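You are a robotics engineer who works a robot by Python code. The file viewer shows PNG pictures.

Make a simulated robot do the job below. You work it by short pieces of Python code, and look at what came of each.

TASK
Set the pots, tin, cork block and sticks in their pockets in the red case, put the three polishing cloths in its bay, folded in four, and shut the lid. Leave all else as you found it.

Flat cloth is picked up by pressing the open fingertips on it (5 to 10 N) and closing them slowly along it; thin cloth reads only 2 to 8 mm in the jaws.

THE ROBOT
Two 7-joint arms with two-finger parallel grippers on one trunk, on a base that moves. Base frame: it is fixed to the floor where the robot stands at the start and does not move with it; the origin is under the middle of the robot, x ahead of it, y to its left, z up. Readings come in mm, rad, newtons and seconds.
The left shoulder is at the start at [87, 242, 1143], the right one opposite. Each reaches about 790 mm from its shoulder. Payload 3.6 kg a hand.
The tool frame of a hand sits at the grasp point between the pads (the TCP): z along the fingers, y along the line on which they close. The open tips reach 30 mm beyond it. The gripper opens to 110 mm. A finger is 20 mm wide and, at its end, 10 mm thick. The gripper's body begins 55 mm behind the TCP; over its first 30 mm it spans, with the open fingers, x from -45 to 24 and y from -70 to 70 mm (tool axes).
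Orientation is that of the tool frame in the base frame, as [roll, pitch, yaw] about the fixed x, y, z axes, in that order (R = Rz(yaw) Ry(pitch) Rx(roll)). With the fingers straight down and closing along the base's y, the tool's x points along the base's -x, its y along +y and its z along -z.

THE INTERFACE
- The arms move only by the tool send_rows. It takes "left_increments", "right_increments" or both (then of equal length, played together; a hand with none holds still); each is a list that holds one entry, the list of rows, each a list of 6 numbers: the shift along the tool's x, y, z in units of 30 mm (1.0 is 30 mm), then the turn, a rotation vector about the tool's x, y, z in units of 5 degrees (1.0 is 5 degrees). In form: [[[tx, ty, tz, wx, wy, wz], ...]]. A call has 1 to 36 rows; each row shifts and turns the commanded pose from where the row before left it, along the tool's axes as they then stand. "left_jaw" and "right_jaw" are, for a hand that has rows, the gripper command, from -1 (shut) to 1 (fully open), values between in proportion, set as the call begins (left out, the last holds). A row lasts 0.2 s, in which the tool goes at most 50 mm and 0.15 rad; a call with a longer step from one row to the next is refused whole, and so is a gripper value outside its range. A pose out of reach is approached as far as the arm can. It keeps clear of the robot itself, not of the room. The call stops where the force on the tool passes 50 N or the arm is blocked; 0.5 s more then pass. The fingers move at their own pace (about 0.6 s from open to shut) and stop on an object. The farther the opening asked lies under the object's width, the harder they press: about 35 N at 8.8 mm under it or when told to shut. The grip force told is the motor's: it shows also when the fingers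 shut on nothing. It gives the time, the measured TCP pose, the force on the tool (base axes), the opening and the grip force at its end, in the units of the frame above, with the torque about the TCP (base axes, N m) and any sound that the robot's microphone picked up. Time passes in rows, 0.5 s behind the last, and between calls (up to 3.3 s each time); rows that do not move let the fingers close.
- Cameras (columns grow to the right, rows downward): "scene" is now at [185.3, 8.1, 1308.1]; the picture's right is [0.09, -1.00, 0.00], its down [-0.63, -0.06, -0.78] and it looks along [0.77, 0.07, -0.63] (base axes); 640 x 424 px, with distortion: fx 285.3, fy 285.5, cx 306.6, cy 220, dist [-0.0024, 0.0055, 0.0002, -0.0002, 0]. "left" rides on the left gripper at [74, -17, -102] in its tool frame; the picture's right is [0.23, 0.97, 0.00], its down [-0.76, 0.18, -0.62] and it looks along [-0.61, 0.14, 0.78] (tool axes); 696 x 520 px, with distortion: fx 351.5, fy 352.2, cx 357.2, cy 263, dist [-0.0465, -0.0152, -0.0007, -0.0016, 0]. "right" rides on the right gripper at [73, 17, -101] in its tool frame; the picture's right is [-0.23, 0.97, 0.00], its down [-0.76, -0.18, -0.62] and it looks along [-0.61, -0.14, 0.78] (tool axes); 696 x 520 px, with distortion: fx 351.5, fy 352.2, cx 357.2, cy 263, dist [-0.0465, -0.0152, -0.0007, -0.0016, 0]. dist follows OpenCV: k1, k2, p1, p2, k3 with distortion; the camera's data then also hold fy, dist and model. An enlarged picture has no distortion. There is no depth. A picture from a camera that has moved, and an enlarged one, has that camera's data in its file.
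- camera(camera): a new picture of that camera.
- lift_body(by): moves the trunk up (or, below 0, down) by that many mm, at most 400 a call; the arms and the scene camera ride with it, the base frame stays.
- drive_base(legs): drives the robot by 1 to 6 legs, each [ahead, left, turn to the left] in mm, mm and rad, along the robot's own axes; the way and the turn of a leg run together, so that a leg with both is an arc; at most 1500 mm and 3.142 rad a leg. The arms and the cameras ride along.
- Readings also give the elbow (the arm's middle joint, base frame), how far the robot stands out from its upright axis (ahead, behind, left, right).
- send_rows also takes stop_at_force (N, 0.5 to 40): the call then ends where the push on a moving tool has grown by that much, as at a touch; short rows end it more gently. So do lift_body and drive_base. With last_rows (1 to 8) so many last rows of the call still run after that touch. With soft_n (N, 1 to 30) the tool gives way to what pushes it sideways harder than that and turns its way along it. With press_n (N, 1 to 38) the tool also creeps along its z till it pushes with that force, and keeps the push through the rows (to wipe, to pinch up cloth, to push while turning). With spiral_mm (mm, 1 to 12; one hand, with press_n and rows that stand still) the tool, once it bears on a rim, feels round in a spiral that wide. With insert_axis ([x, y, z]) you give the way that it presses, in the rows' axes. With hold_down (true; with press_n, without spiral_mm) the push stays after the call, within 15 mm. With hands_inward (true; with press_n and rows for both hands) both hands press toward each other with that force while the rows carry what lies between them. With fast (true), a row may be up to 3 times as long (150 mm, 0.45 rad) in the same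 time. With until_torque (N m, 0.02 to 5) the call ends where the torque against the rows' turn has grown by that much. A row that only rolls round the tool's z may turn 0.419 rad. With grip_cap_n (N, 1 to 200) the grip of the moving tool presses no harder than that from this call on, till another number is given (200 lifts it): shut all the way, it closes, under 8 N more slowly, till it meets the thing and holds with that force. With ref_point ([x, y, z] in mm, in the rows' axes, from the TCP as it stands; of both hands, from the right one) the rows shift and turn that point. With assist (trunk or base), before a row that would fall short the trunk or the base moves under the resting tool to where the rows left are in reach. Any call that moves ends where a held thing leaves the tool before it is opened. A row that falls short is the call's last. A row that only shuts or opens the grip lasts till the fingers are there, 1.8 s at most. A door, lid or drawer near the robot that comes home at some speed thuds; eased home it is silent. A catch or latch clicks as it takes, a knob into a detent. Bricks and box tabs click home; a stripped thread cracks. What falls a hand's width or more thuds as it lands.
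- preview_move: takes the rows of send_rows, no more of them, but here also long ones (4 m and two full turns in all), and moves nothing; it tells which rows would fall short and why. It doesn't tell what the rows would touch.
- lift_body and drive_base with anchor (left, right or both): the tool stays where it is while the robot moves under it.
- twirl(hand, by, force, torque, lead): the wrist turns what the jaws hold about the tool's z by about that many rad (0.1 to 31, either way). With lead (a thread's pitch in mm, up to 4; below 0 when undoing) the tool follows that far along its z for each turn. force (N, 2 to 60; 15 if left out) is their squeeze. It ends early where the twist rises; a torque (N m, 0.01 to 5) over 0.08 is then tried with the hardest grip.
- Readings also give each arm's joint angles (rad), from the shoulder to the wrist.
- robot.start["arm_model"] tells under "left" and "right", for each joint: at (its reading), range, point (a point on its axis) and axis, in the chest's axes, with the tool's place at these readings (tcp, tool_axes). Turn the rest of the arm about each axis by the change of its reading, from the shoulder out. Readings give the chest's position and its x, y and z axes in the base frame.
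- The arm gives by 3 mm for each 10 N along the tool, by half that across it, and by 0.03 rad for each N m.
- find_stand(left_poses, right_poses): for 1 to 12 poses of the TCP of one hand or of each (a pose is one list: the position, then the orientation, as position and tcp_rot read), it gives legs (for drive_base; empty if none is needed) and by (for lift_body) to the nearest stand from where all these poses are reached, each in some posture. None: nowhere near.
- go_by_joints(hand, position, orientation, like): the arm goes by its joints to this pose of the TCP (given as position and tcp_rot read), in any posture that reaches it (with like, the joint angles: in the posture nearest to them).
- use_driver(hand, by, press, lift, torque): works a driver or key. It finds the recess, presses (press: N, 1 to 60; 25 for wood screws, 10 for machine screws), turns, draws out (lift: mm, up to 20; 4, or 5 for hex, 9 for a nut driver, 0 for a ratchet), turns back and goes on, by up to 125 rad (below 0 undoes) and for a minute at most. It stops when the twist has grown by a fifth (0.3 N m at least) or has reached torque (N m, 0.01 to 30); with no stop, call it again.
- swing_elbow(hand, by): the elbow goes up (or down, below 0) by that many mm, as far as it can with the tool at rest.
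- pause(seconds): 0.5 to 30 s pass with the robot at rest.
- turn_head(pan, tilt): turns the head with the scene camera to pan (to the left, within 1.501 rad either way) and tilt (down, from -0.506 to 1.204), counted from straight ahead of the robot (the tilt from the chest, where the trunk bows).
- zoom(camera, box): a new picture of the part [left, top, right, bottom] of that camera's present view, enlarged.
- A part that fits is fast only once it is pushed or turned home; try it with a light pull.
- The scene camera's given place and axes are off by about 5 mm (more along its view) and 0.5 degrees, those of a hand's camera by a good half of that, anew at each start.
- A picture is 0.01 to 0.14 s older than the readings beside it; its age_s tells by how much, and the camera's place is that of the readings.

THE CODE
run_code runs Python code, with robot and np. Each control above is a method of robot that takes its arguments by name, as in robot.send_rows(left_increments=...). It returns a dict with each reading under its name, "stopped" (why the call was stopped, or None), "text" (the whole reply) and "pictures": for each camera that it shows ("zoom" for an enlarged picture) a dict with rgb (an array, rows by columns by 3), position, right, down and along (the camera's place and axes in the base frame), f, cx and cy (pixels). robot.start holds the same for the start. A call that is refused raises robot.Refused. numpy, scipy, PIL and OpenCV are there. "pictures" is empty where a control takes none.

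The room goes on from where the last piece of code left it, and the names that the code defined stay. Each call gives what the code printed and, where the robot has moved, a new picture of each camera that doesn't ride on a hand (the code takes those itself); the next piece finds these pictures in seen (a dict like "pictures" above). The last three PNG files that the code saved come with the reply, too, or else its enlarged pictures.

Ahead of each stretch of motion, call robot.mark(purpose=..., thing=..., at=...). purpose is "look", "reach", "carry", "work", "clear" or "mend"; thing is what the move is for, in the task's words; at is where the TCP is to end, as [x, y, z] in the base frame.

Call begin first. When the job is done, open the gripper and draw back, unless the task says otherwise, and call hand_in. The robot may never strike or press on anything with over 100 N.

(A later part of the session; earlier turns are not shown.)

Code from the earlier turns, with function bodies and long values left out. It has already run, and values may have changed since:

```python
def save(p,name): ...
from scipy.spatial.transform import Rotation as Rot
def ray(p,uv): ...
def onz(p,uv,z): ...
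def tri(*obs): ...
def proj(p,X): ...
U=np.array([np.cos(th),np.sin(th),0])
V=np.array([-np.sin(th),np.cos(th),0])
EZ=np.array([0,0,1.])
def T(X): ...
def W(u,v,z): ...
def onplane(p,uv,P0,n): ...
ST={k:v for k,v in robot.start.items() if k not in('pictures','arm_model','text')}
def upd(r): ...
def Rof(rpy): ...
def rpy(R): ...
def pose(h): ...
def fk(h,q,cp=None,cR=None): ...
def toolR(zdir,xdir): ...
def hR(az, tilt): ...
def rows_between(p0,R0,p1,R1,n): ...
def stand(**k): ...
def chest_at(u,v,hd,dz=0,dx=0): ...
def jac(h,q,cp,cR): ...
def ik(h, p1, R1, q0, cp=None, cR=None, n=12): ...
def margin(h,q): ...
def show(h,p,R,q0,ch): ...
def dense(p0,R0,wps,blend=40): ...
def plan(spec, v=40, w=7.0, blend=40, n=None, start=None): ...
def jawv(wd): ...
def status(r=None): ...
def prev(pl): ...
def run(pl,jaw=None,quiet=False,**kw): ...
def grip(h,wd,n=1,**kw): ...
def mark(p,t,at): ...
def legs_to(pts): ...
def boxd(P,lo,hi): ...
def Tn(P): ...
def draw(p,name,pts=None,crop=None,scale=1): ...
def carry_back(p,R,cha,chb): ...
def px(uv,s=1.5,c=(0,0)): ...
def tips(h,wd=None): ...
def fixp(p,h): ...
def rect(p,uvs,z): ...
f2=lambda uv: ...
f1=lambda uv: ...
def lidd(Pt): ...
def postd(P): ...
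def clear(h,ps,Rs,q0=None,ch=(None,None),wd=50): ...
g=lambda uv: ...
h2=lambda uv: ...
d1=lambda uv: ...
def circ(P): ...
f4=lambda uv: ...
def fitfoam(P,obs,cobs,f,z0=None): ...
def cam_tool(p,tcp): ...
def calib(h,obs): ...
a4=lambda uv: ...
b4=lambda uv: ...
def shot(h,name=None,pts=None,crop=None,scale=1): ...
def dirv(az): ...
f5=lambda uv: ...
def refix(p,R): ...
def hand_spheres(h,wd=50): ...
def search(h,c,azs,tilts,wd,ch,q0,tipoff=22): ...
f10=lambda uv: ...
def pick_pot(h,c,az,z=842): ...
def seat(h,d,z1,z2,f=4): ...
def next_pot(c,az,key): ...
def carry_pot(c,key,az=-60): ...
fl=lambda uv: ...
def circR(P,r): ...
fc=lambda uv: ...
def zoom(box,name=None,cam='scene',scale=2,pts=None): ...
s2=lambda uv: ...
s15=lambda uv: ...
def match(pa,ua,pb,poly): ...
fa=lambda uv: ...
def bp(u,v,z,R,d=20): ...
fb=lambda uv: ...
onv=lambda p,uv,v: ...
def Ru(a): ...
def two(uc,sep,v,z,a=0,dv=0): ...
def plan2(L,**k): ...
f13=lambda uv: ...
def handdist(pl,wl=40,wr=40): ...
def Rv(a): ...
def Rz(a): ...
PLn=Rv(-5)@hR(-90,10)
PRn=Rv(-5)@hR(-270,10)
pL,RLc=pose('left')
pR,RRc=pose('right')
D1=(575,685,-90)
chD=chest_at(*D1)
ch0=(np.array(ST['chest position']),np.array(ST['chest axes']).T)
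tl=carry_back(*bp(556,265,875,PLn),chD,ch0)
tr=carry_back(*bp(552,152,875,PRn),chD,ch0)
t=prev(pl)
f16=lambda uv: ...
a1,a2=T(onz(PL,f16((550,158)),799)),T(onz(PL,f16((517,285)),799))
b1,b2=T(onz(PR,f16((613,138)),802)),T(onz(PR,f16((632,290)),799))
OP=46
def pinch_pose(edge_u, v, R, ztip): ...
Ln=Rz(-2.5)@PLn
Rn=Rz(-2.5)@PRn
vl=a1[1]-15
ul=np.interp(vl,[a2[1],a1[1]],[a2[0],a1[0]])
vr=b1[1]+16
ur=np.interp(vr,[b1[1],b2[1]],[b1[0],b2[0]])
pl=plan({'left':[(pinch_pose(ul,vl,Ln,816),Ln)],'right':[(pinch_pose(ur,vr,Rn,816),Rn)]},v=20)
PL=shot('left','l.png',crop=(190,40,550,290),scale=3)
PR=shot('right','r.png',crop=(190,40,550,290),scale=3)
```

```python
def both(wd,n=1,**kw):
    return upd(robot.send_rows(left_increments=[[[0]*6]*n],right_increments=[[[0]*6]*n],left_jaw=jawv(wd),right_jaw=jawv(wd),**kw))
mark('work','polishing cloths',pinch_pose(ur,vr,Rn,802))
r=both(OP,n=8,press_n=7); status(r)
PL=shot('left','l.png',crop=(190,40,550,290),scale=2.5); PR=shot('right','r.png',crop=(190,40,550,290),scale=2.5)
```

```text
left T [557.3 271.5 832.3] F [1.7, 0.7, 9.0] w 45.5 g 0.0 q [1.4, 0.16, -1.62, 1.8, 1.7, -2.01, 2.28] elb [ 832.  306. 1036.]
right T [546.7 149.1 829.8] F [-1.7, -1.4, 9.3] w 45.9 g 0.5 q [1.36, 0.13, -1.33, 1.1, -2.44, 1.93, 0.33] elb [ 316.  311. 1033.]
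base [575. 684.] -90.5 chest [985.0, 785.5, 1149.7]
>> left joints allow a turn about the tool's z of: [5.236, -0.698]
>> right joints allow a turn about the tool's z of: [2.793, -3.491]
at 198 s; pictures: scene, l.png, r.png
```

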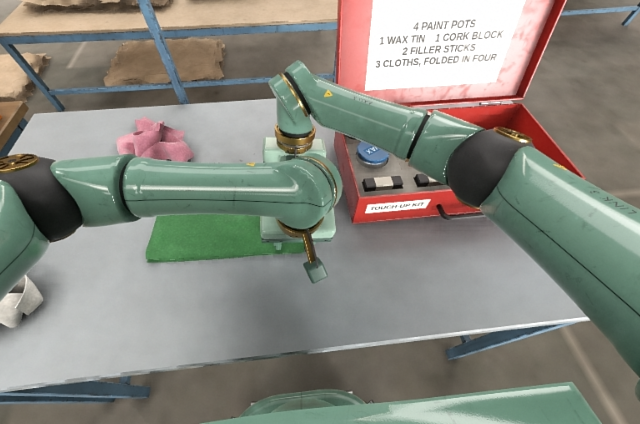

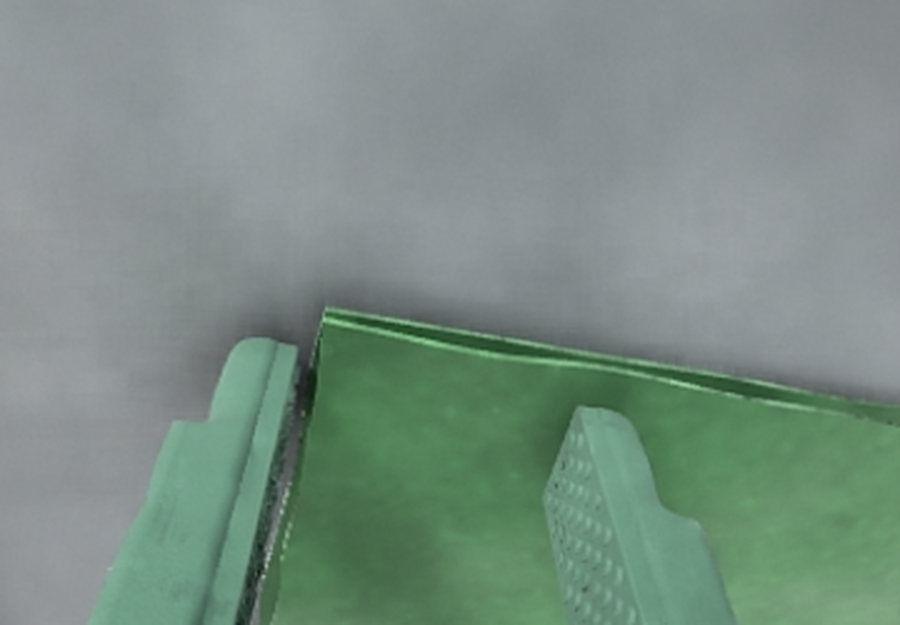

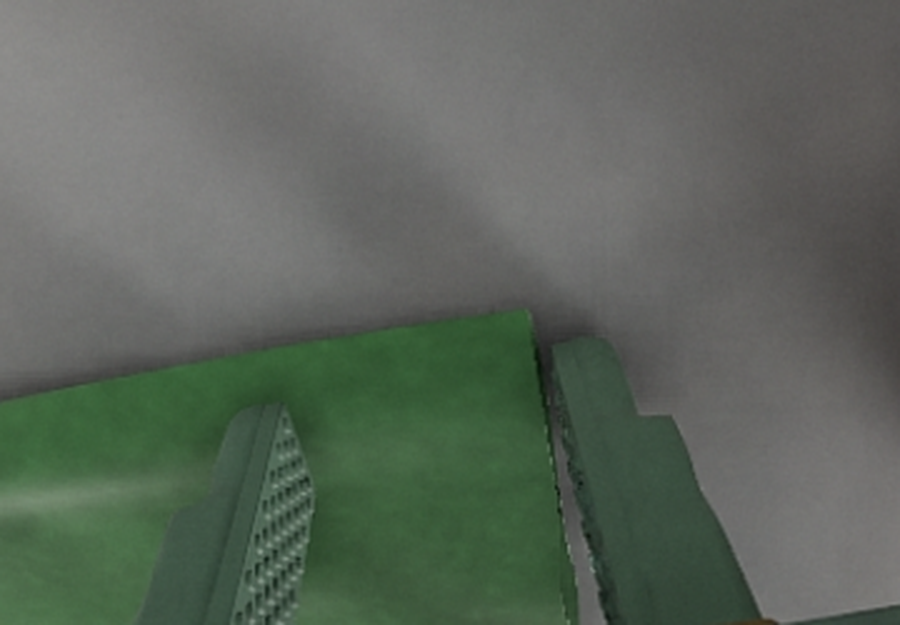

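```python
r=both(0,n=6,press_n=7,grip_cap_n=7); status(r)
PL=zoom([290,90,450,220],'l.png',cam='left',scale=1.5); PR=zoom([290,90,450,220],'r.png',cam='right',scale=1.5)
```

```text
left T [557.9 270.8 831.6] F [0.7, 0.0, 6.9] w 2.6 g 7.8 q [1.4, 0.16, -1.63, 1.8, 1.7, -2.01, 2.28] elb [ 831.  306. 1036.]
right T [546.7 149.3 828.4] F [-1.8, 0.9, 6.4] w 10.9 g 4.8 q [1.36, 0.13, -1.33, 1.11, -2.44, 1.92, 0.34] elb [ 315.  311. 1032.]
base [575. 683.] -90.5 chest [984.7, 785.2, 1149.4]
>> left joints allow a turn about the tool's z of: [5.236, -0.698]
>> right joints allow a turn about the tool's z of: [2.793, -3.491]
at 202 s; pictures: scene, l.png, r.png
```

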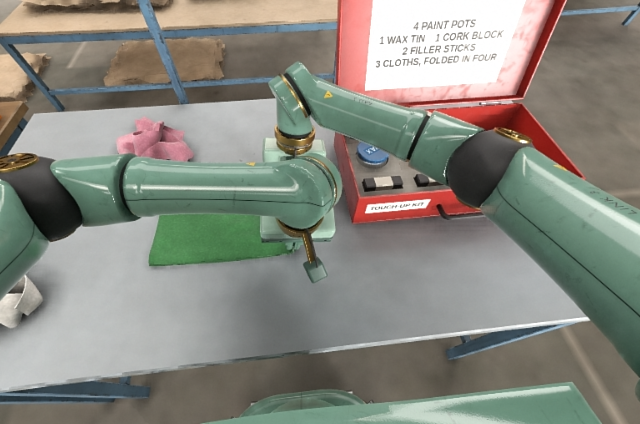

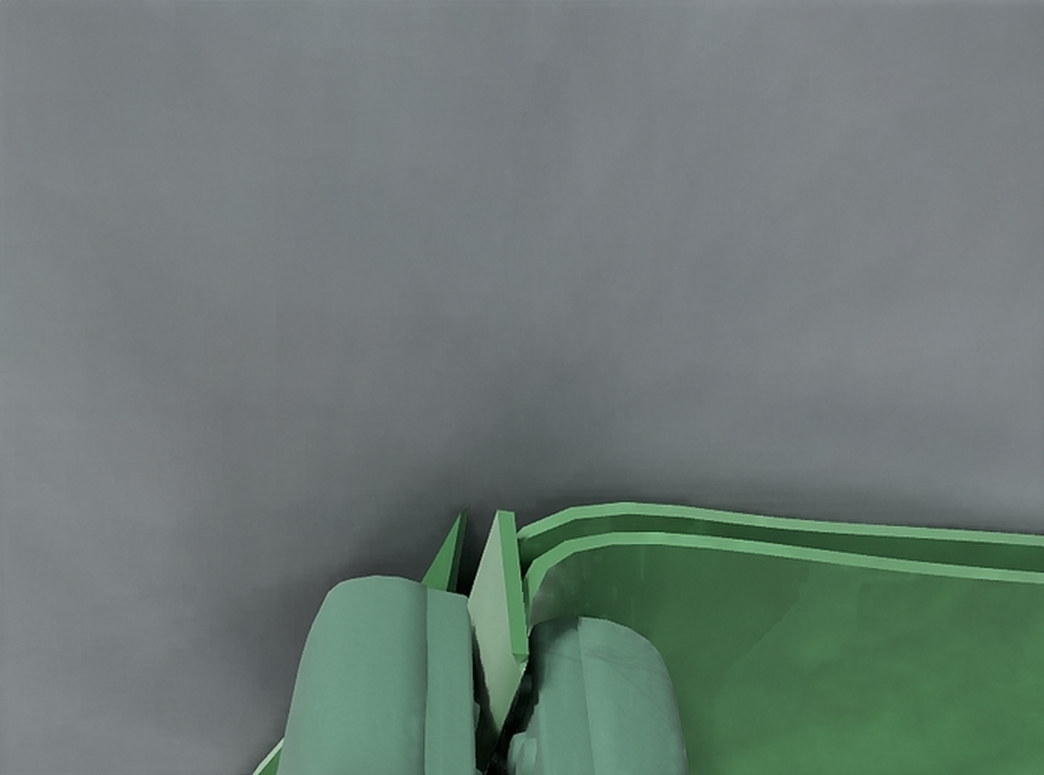

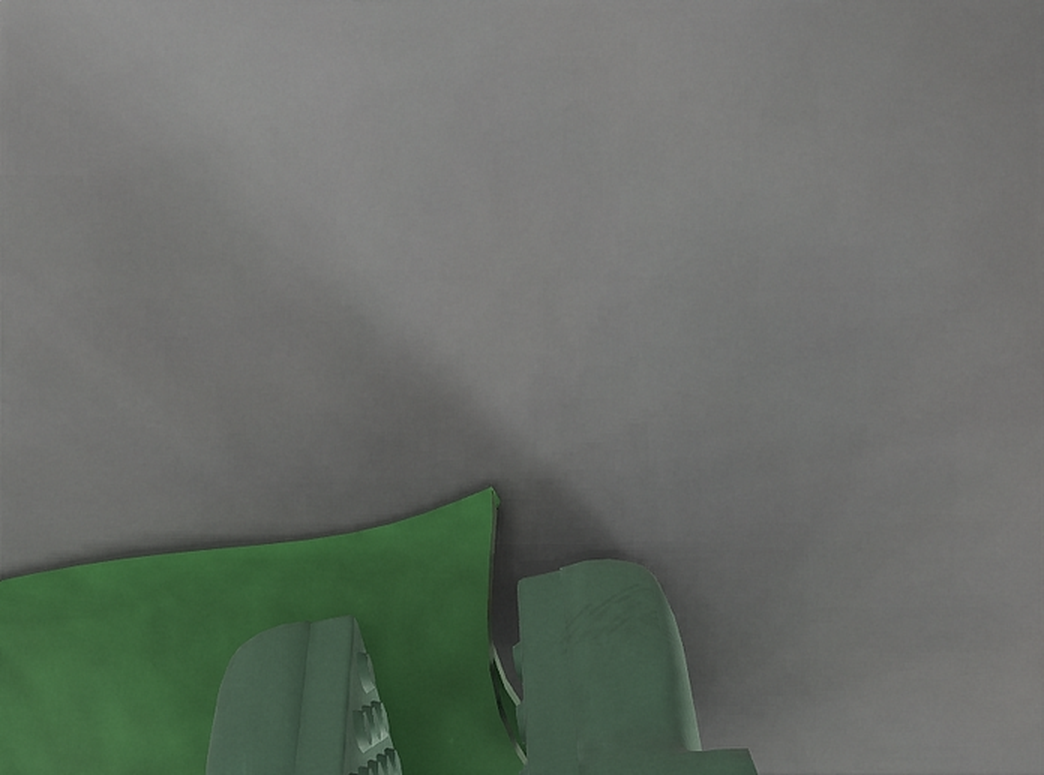

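```python
PR=shot('right','r.png',scale=1.6); PL=shot('left','l.png',scale=1.6)
Zr=zoom([320,150,420,290],'z.png',cam='right',scale=1.5)
r=upd(robot.pause(seconds=0.5)); status(r)
```

```text
left T [557.9 270.8 831.6] F [0.6, 0.0, 6.8] w 2.6 g 7.6 q [1.4, 0.16, -1.63, 1.8, 1.7, -2.01, 2.28] elb [ 831.  306. 1036.]
right T [546.7 149.3 828.4] F [-1.8, 0.8, 6.5] w 10.9 g 4.3 q [1.36, 0.13, -1.33, 1.11, -2.44, 1.92, 0.34] elb [ 315.  311. 1032.]
base [575. 683.] -90.5 chest [984.7, 785.2, 1149.4]
at 202 s; pictures: scene, r.png, l.png, z.png
```

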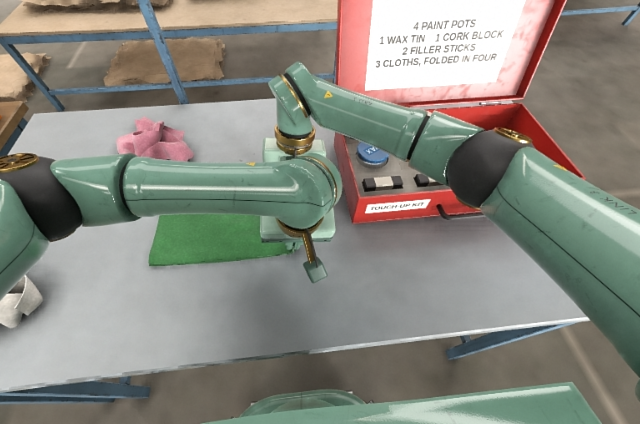

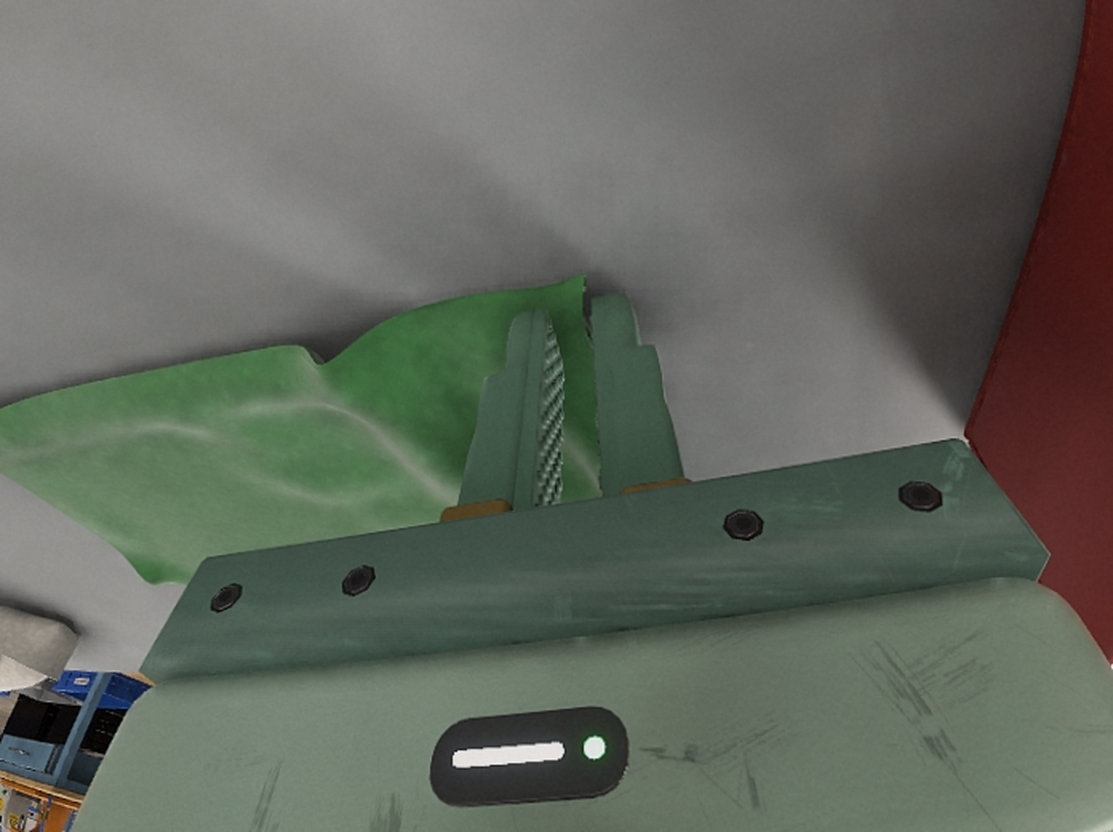

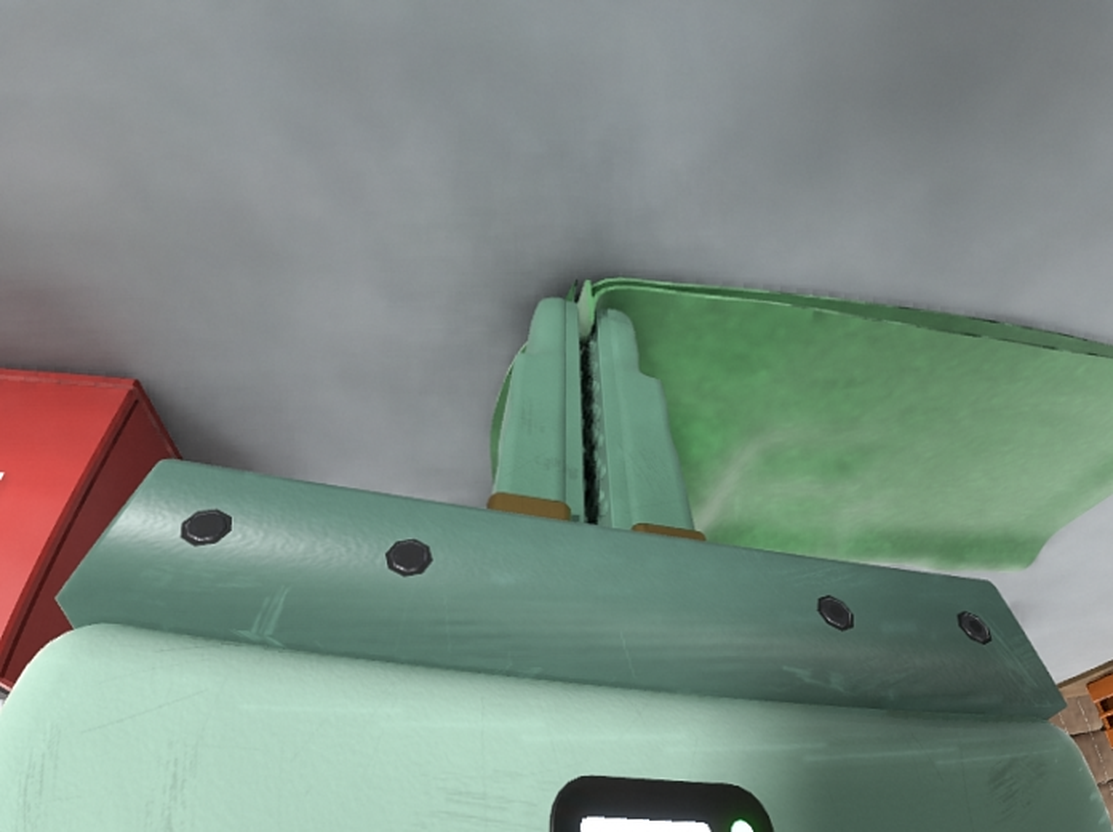

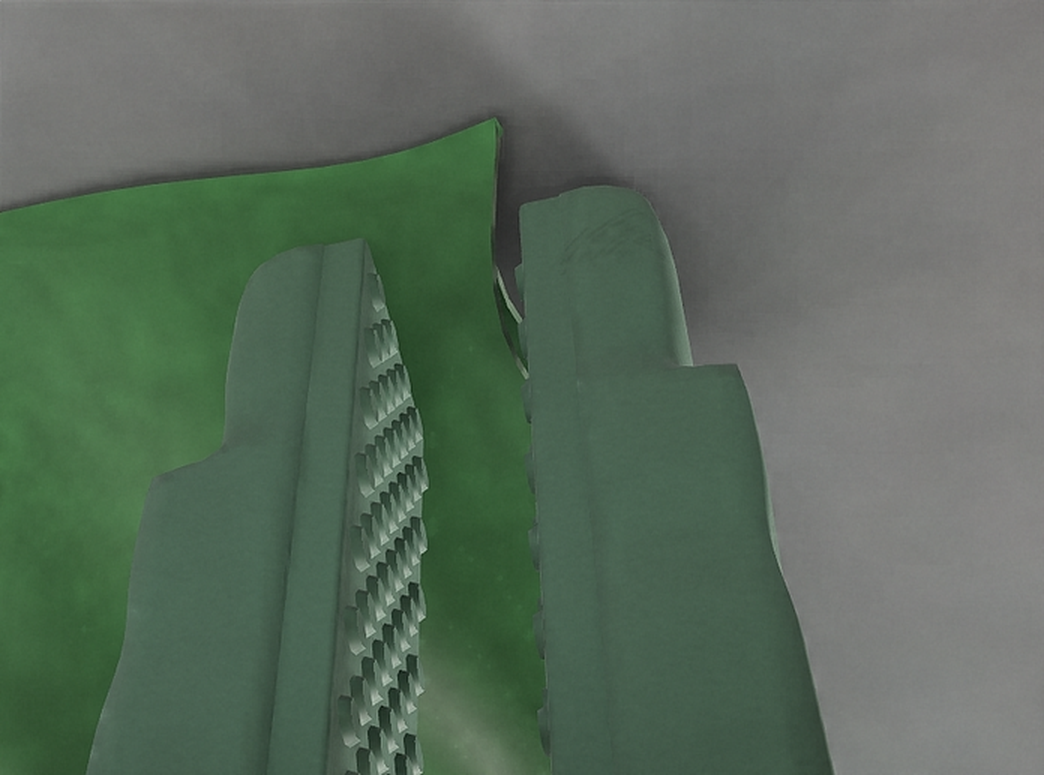

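```python
Rn2=Rz(-2.5)@Rv(1.5)@hR(-270,8)
p,R=pose('right'); tgt=W(567.5,158,814)-Rn2[:,2]*30
mark('mend','polishing cloths',tgt)
r=run(plan({'right':[(p+EZ*12,R),(tgt,Rn2)]},v=8,w=3,blend=5),quiet=True)
r=grip('right',50)
PR=shot('right','a.png',crop=(190,40,550,290),scale=2.5)
r=grip('right',50,n=7,press_n=8); status(r)
PR=shot('right','r.png',crop=(190,40,550,290),scale=2.5)
```

```text
left T [557.9 270.8 831.6] F [0.8, -0.1, 7.4] w 2.6 g 8.1 q [1.4, 0.16, -1.63, 1.8, 1.7, -2.01, 2.28] elb [ 831.  306. 1036.]
right T [567.8 155.8 829.2] F [-1.3, -0.1, 8.2] w 49.5 g 0.1 q [1.4, 0.04, -1.41, 1.06, -2.48, 1.96, 0.4] elb [ 344.  307. 1043.]
base [575. 683.] -90.5 chest [984.7, 785.0, 1149.2]
>> right joints allow a turn about the tool's z of: [2.793, -3.491]
at 207 s; pictures: scene, a.png, r.png
```

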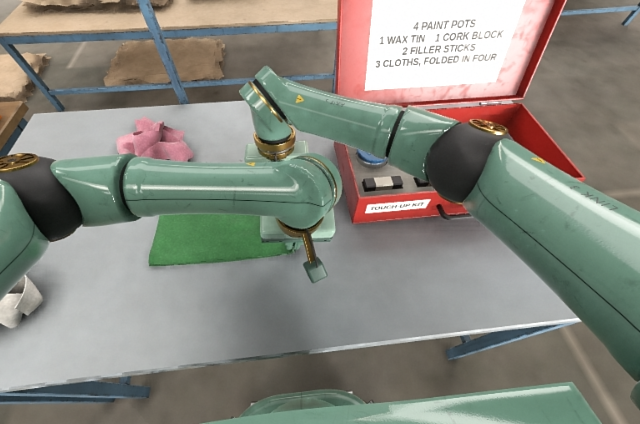

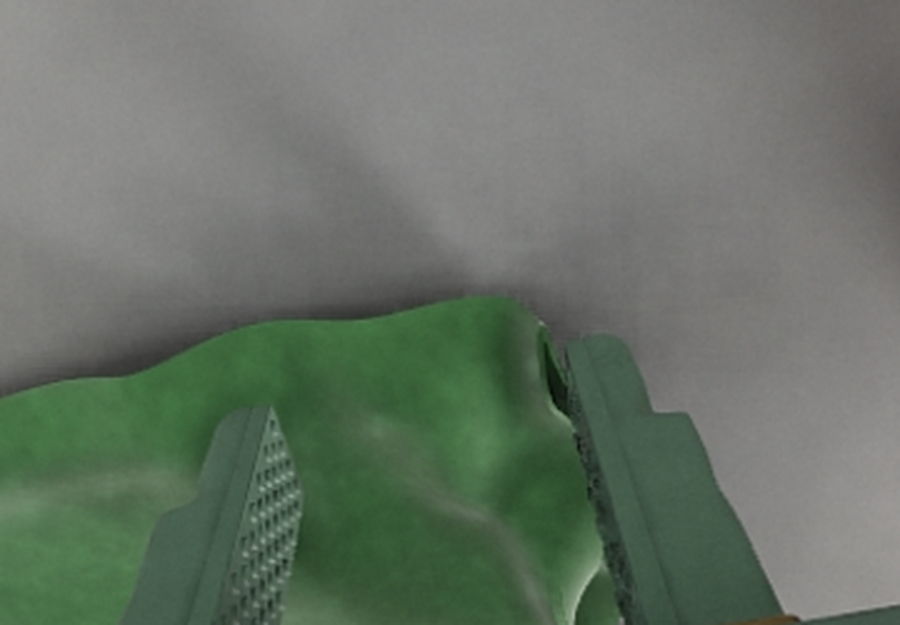

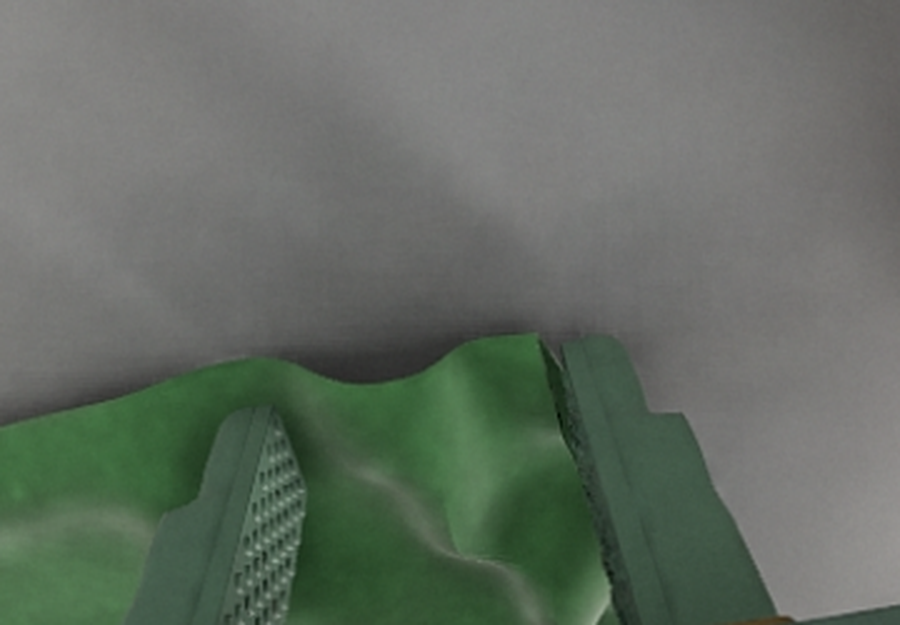

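```python
mark('work','polishing cloths',pose('right')[0])
r=grip('right',0,n=6,press_n=7,grip_cap_n=7); status(r)
PR=zoom([290,90,450,240],'r.png',cam='right',scale=1.5)
```

```text
left T [558.  270.8 831.6] F [0.1, 0.0, 6.8] w 2.6 g 7.8 q [1.4, 0.16, -1.62, 1.8, 1.7, -2.01, 2.28] elb [ 831.  306. 1036.]
right T [568.2 156.  828.9] F [0.8, 0.5, 6.3] w 4.3 g 7.9 q [1.4, 0.04, -1.42, 1.06, -2.47, 1.96, 0.4] elb [ 344.  307. 1043.]
base [575. 684.] -90.5 chest [984.9, 784.9, 1149.1]
>> right joints allow a turn about the tool's z of: [2.793, -3.491]
at 211 s; pictures: scene, r.png
```

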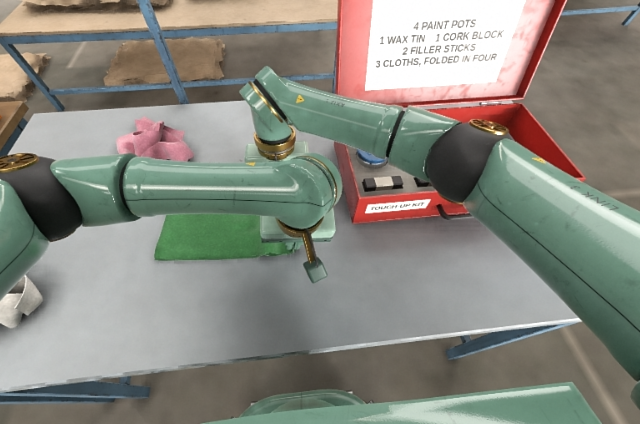

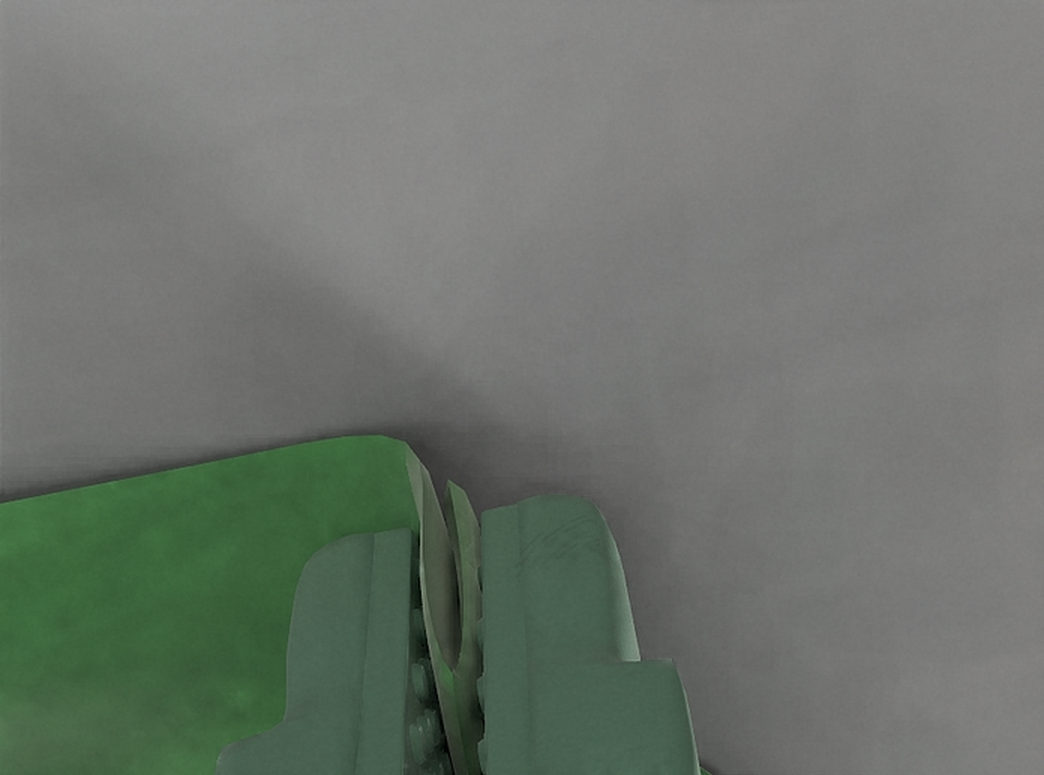

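```python
def tp(u,v,z,R): return (W(u,v,z)-R[:,2]*30,R)
QL=hR(-180,9); QR=hR(-360,9)
def pair(u,v,z,a=0,yaw=0,sep=107):
    d=dirv(yaw)*sep/2; c=W(u,v,z); RL_=Rz(yaw)@Ru(a)@QL; RR_=Rz(yaw)@Ru(a)@QR
    return (c+d-RL_[:,2]*30,RL_),(c-d-RR_[:,2]*30,RR_)
E1=(255,610,-90)
def simulate(dz,a):
    ch=(np.array(ST['chest position'])+EZ*dz,np.array(ST['chest axes']).T); chE=chest_at(*E1,dz=dz)
    pl=plan2([pair(590,215,900,0,88),pair(570,240,1030,a/2,55),pair(460,270,1150,a,0)],blend=50)
    print('dz',dz,'a',a,'hands',handdist(pl,3,3)); st={};qs={}
    for h in('left','right'):
        q,_,_=ik(h,*pose(h),ST[h+'_joint angles'],*ch); qs[h]=clear(h,pl[h]['p'],pl[h]['R'],q,ch,3); print(qs[h]); st[h]=carry_back(pl[h]['p'][-1],pl[h]['R'][-1],ch,chE)
    pl2=plan2([pair(115,203,1140,a),pair(115,203,1050,a/2),pair(115,48,915,0),pair(115,100,870,-5),pair(115,137,818,-10)],blend=20,start=st)
    for h in('left','right'): print(clear(h,pl2[h]['p'],pl2[h]['R'],qs[h],chE,3))
simulate(0,-25); simulate(100,-12)
```

```text
dz 0 a -25 hands 32
left lid/hand 262 lid/arm 298 case 62 table 5 post 445 | J6 margin 0.25 err 0
[ 1.92  0.03 -1.05  1.85  2.47 -2.61  1.2 ]
right lid/hand 104 lid/arm 160 case 64 table 2 post 256 | J6 margin 0.16 err 0
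[ 1.77  0.7  -0.77  2.23 -2.64  2.7   1.84]
left lid/hand 32 lid/arm 80 case -49 table 20 post 201 | J2 margin 0.06 err 0
[ 0.82 -0.19 -0.83  1.56  1.23 -2.39  0.29]
right lid/hand 32 lid/arm 80 case -49 table 20 post 283 | J5 margin 0.01 err 0
[ 0.82  0.75 -0.78  2.05 -2.85  2.02  1.81]
dz 100 a -12 hands 32
left lid/hand 262 lid/arm 298 case 62 table 5 post 422 | J4 margin 0.43 err 0
[ 1.73  0.1  -1.17  1.86  2.29 -2.33  0.98]
right lid/hand 104 lid/arm 160 case 64 table 2 post 255 | J5 margin 0.23 err 0
[ 1.48  0.72 -0.8   2.24 -2.63  2.6   1.89]
left lid/hand 32 lid/arm 80 case -49 table 20 post 202 | J2 margin 0.22 err 0
[ 0.94 -0.02 -1.21  1.38  1.14 -1.77  0.15]
right lid/hand 32 lid/arm 80 case -49 table 20 post 283 | J5 margin -0.04 err 0
[ 0.63  0.68 -0.79  1.87 -2.9   1.74  1.82]
at 211 s; pictures: none, as the robot has not moved
```

```python
r=both(0,grip_cap_n=25)
mark('carry','polishing cloths',W(60,140,850))
r=upd(robot.lift_body(by=100)); status(r)
Za=zoom([130,150,400,300],'b.png',scale=1.5)
pl=plan2([pair(580,235,1040,-6,60),pair(500,275,1150,-12,15),pair(450,275,1150,-12,0)],blend=50,v=25,w=6)
t=prev(pl); print(handdist(pl,3,3),t)
if t.startswith('every') and not r['stopped']:
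    r=run(pl)
    S9=shot('scene','s.png',scale=2); PL=shot('left','l.png',scale=1.3)
```

```text
left T [557.9 269.6 928.4] F [0.0, -0.1, 0.4] w 2.6 g 20.1 q [1.54, 0.12, -1.86, 1.68, 1.73, -1.65, 2.1] elb [ 819.  319. 1201.]
right T [567.9 154.9 924.8] F [0.0, 0.3, 0.3] w 4.0 g 19.6 q [1.48, -0.07, -1.75, 0.79, -2.02, 1.72, 0.37] elb [ 378.  331. 1185.]
base [575. 683.] -90.5 chest [981.5, 814.1, 1249.1]
36 every row is in reach
left T [ 508.1  283.3 1179.7] F [-0.7, 0.1, 0.6] w 2.6 g 20.1 q [1.83, 0.12, -1.35, 1.76, 2.21, -2.01, 0.74] elb [ 820.  320. 1300.]
right T [ 391.1  283.5 1178.9] F [-0.6, 0.8, 0.1] w 4.0 g 19.1 q [1.76, 0.89, -1.24, 2.17, -2.14, 2.03, 2.17] elb [ 103.  419. 1272.]
base [575. 684.] -90.5 chest [981.2, 814.3, 1245.5]
>> left joints allow a turn about the tool's z of: [4.189, -3.142]
>> right joints allow a turn about the tool's z of: [1.222, -5.236]
at 219 s; pictures: scene, b.png, s.png, l.png
```

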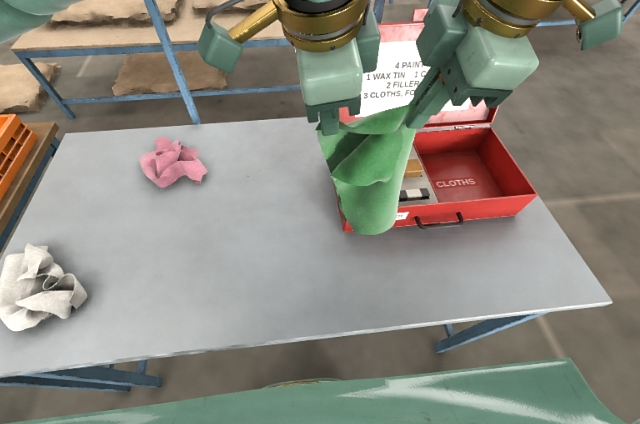

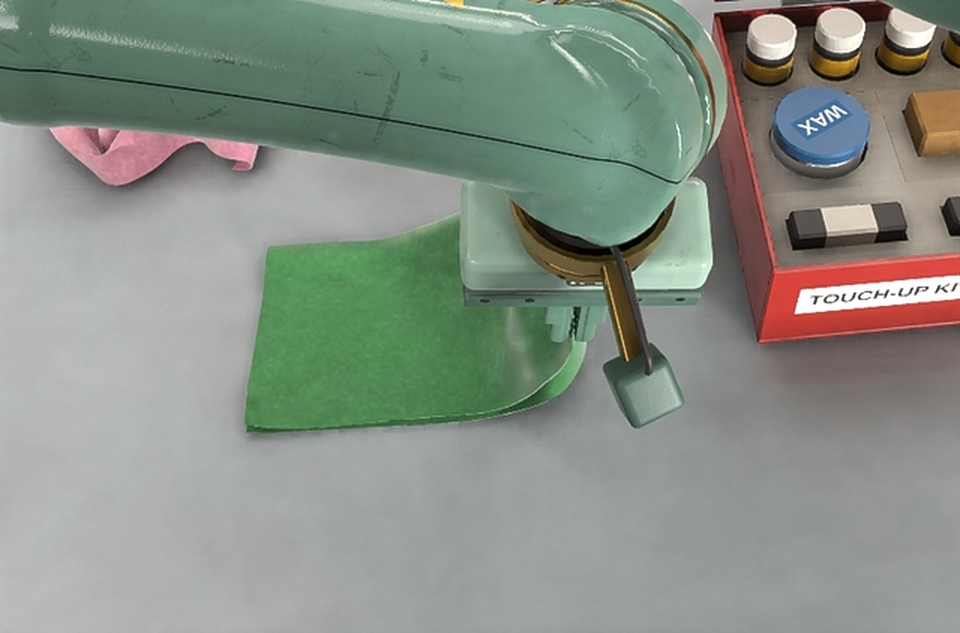

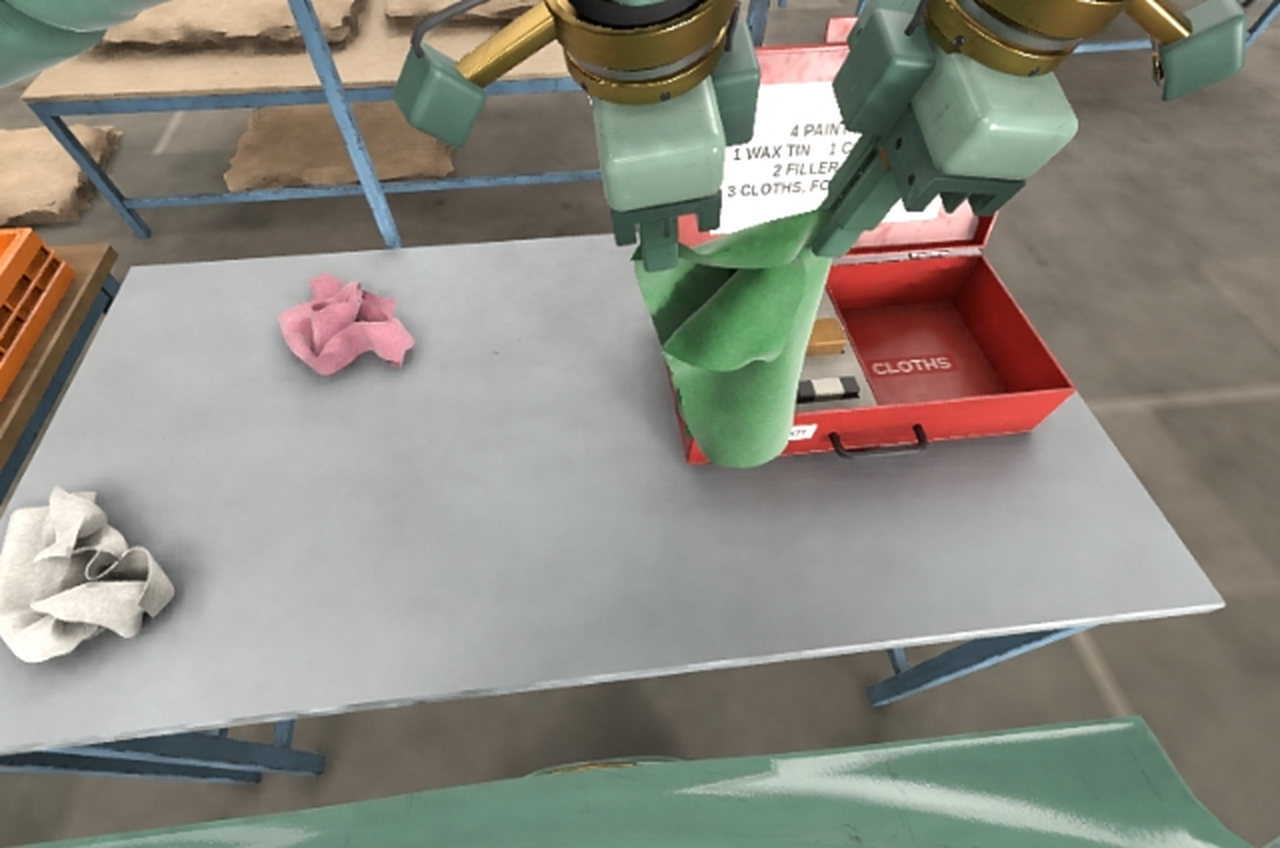

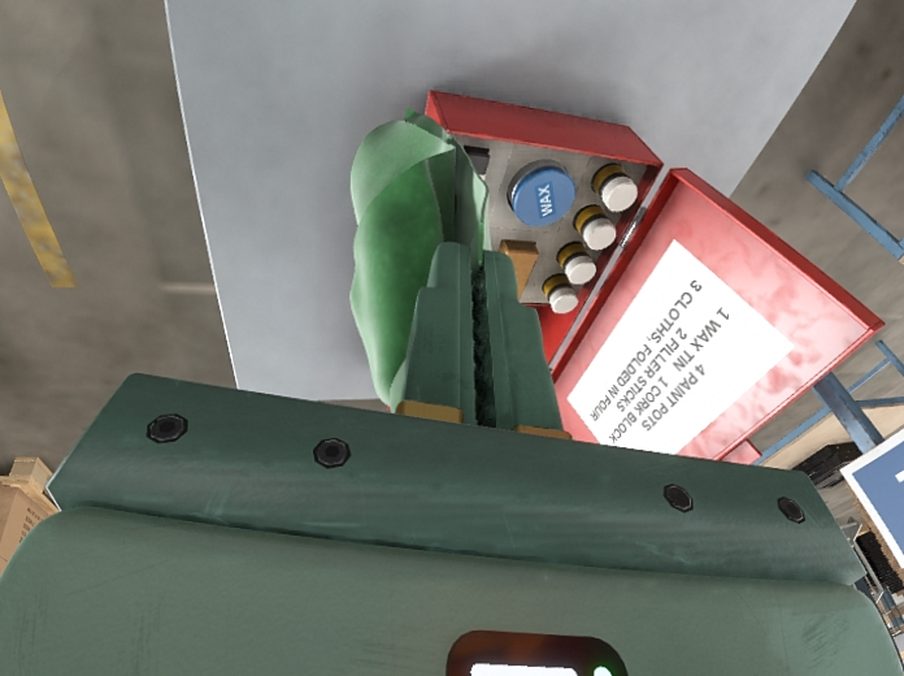

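```python
Za=zoom([290,90,450,245],'a.png',scale=2)
Zl=zoom([230,60,430,330],'l.png',cam='left',scale=1.7); PR=shot('right','r.png',scale=1.6)
```

```text
at 221 s; pictures: a.png, l.png, r.png
```

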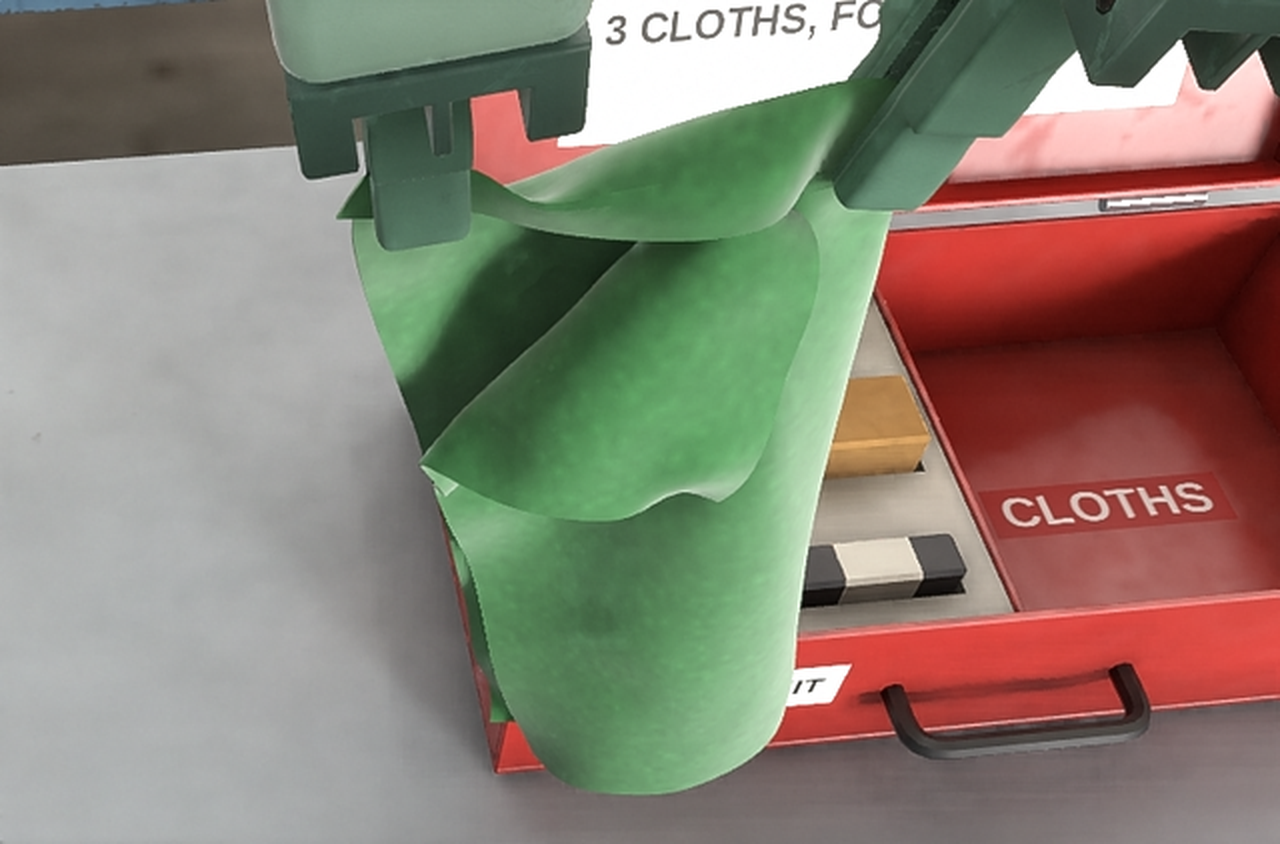

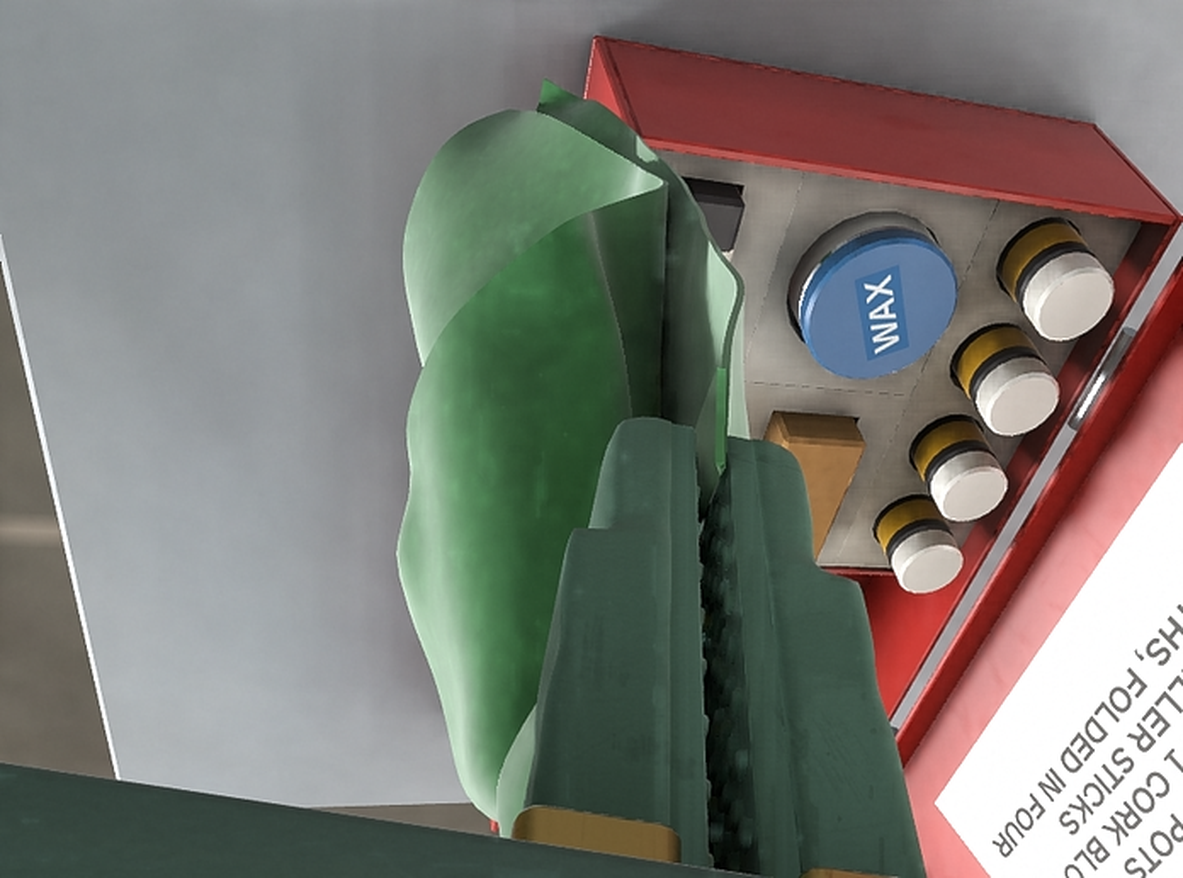

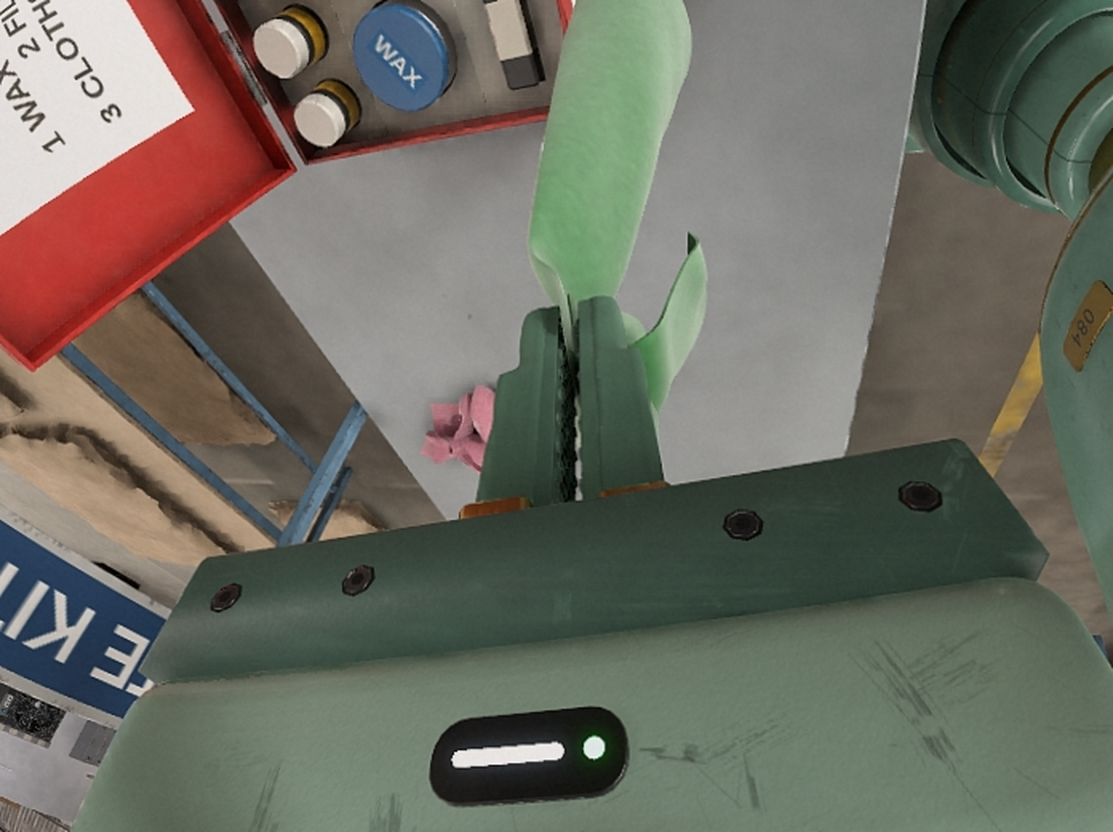

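```python
pl=plan2([pair(740,215,1200,-10,0)],v=36)
t=prev(pl); print(t)
assert t.startswith('every')
mark('mend','polishing cloths',pl['left']['p'][-1]); r=run(pl,quiet=True)
grip('right',40)
pR,RRc=pose('right')
pl=plan({'left':[tp(815,200,1225,hR(-180,25))],'right':[(pR-U*70+EZ*10,RRc),(W(590,200,1060),hR(-360,60))]},v=32,blend=40)
t=prev(pl); print(t)
for h in('left','right'): print(clear(h,pl[h]['p'],pl[h]['R'],wd=40))
assert t.startswith('every')
r=run(pl)
r=upd(robot.turn_head(pan=0.35,tilt=0.85))
S9=shot('scene','s.png',scale=2)
```

```text
every row is in reach
every row is in reach
left lid/hand 447 lid/arm 540 case 470 table 398 post 361 | J5 margin 0.09 err 0
[ 1.76  0.9  -1.12  1.53  2.77 -2.26  0.04]
right lid/hand 206 lid/arm 225 case 136 table 219 post 333 | J2 margin 0.29 err 0
[ 0.97  0.4  -0.87  1.63 -1.92  1.3   2.04]
left T [ 827.8  200.4 1252.4] F [-1.0, 0.4, 0.3] w 2.6 g 20.0 q [1.76, 0.9, -1.13, 1.53, 2.78, -2.26, 0.04] elb [1038.  414. 1281.]
right T [ 588.9  199.3 1060.1] F [-0.9, 2.4, 1.3] w 39.9 g 0.0 q [0.96, 0.39, -0.86, 1.64, -1.93, 1.3, 2.04] elb [ 228.  397. 1071.]
base [575. 684.] -90.5 chest [981.5, 815.0, 1249.9]
>> left joints allow a turn about the tool's z of: [3.316, -3.316]
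>> right joints allow a turn about the tool's z of: [1.396, -5.061]
at 230 s; pictures: scene, s.png
```

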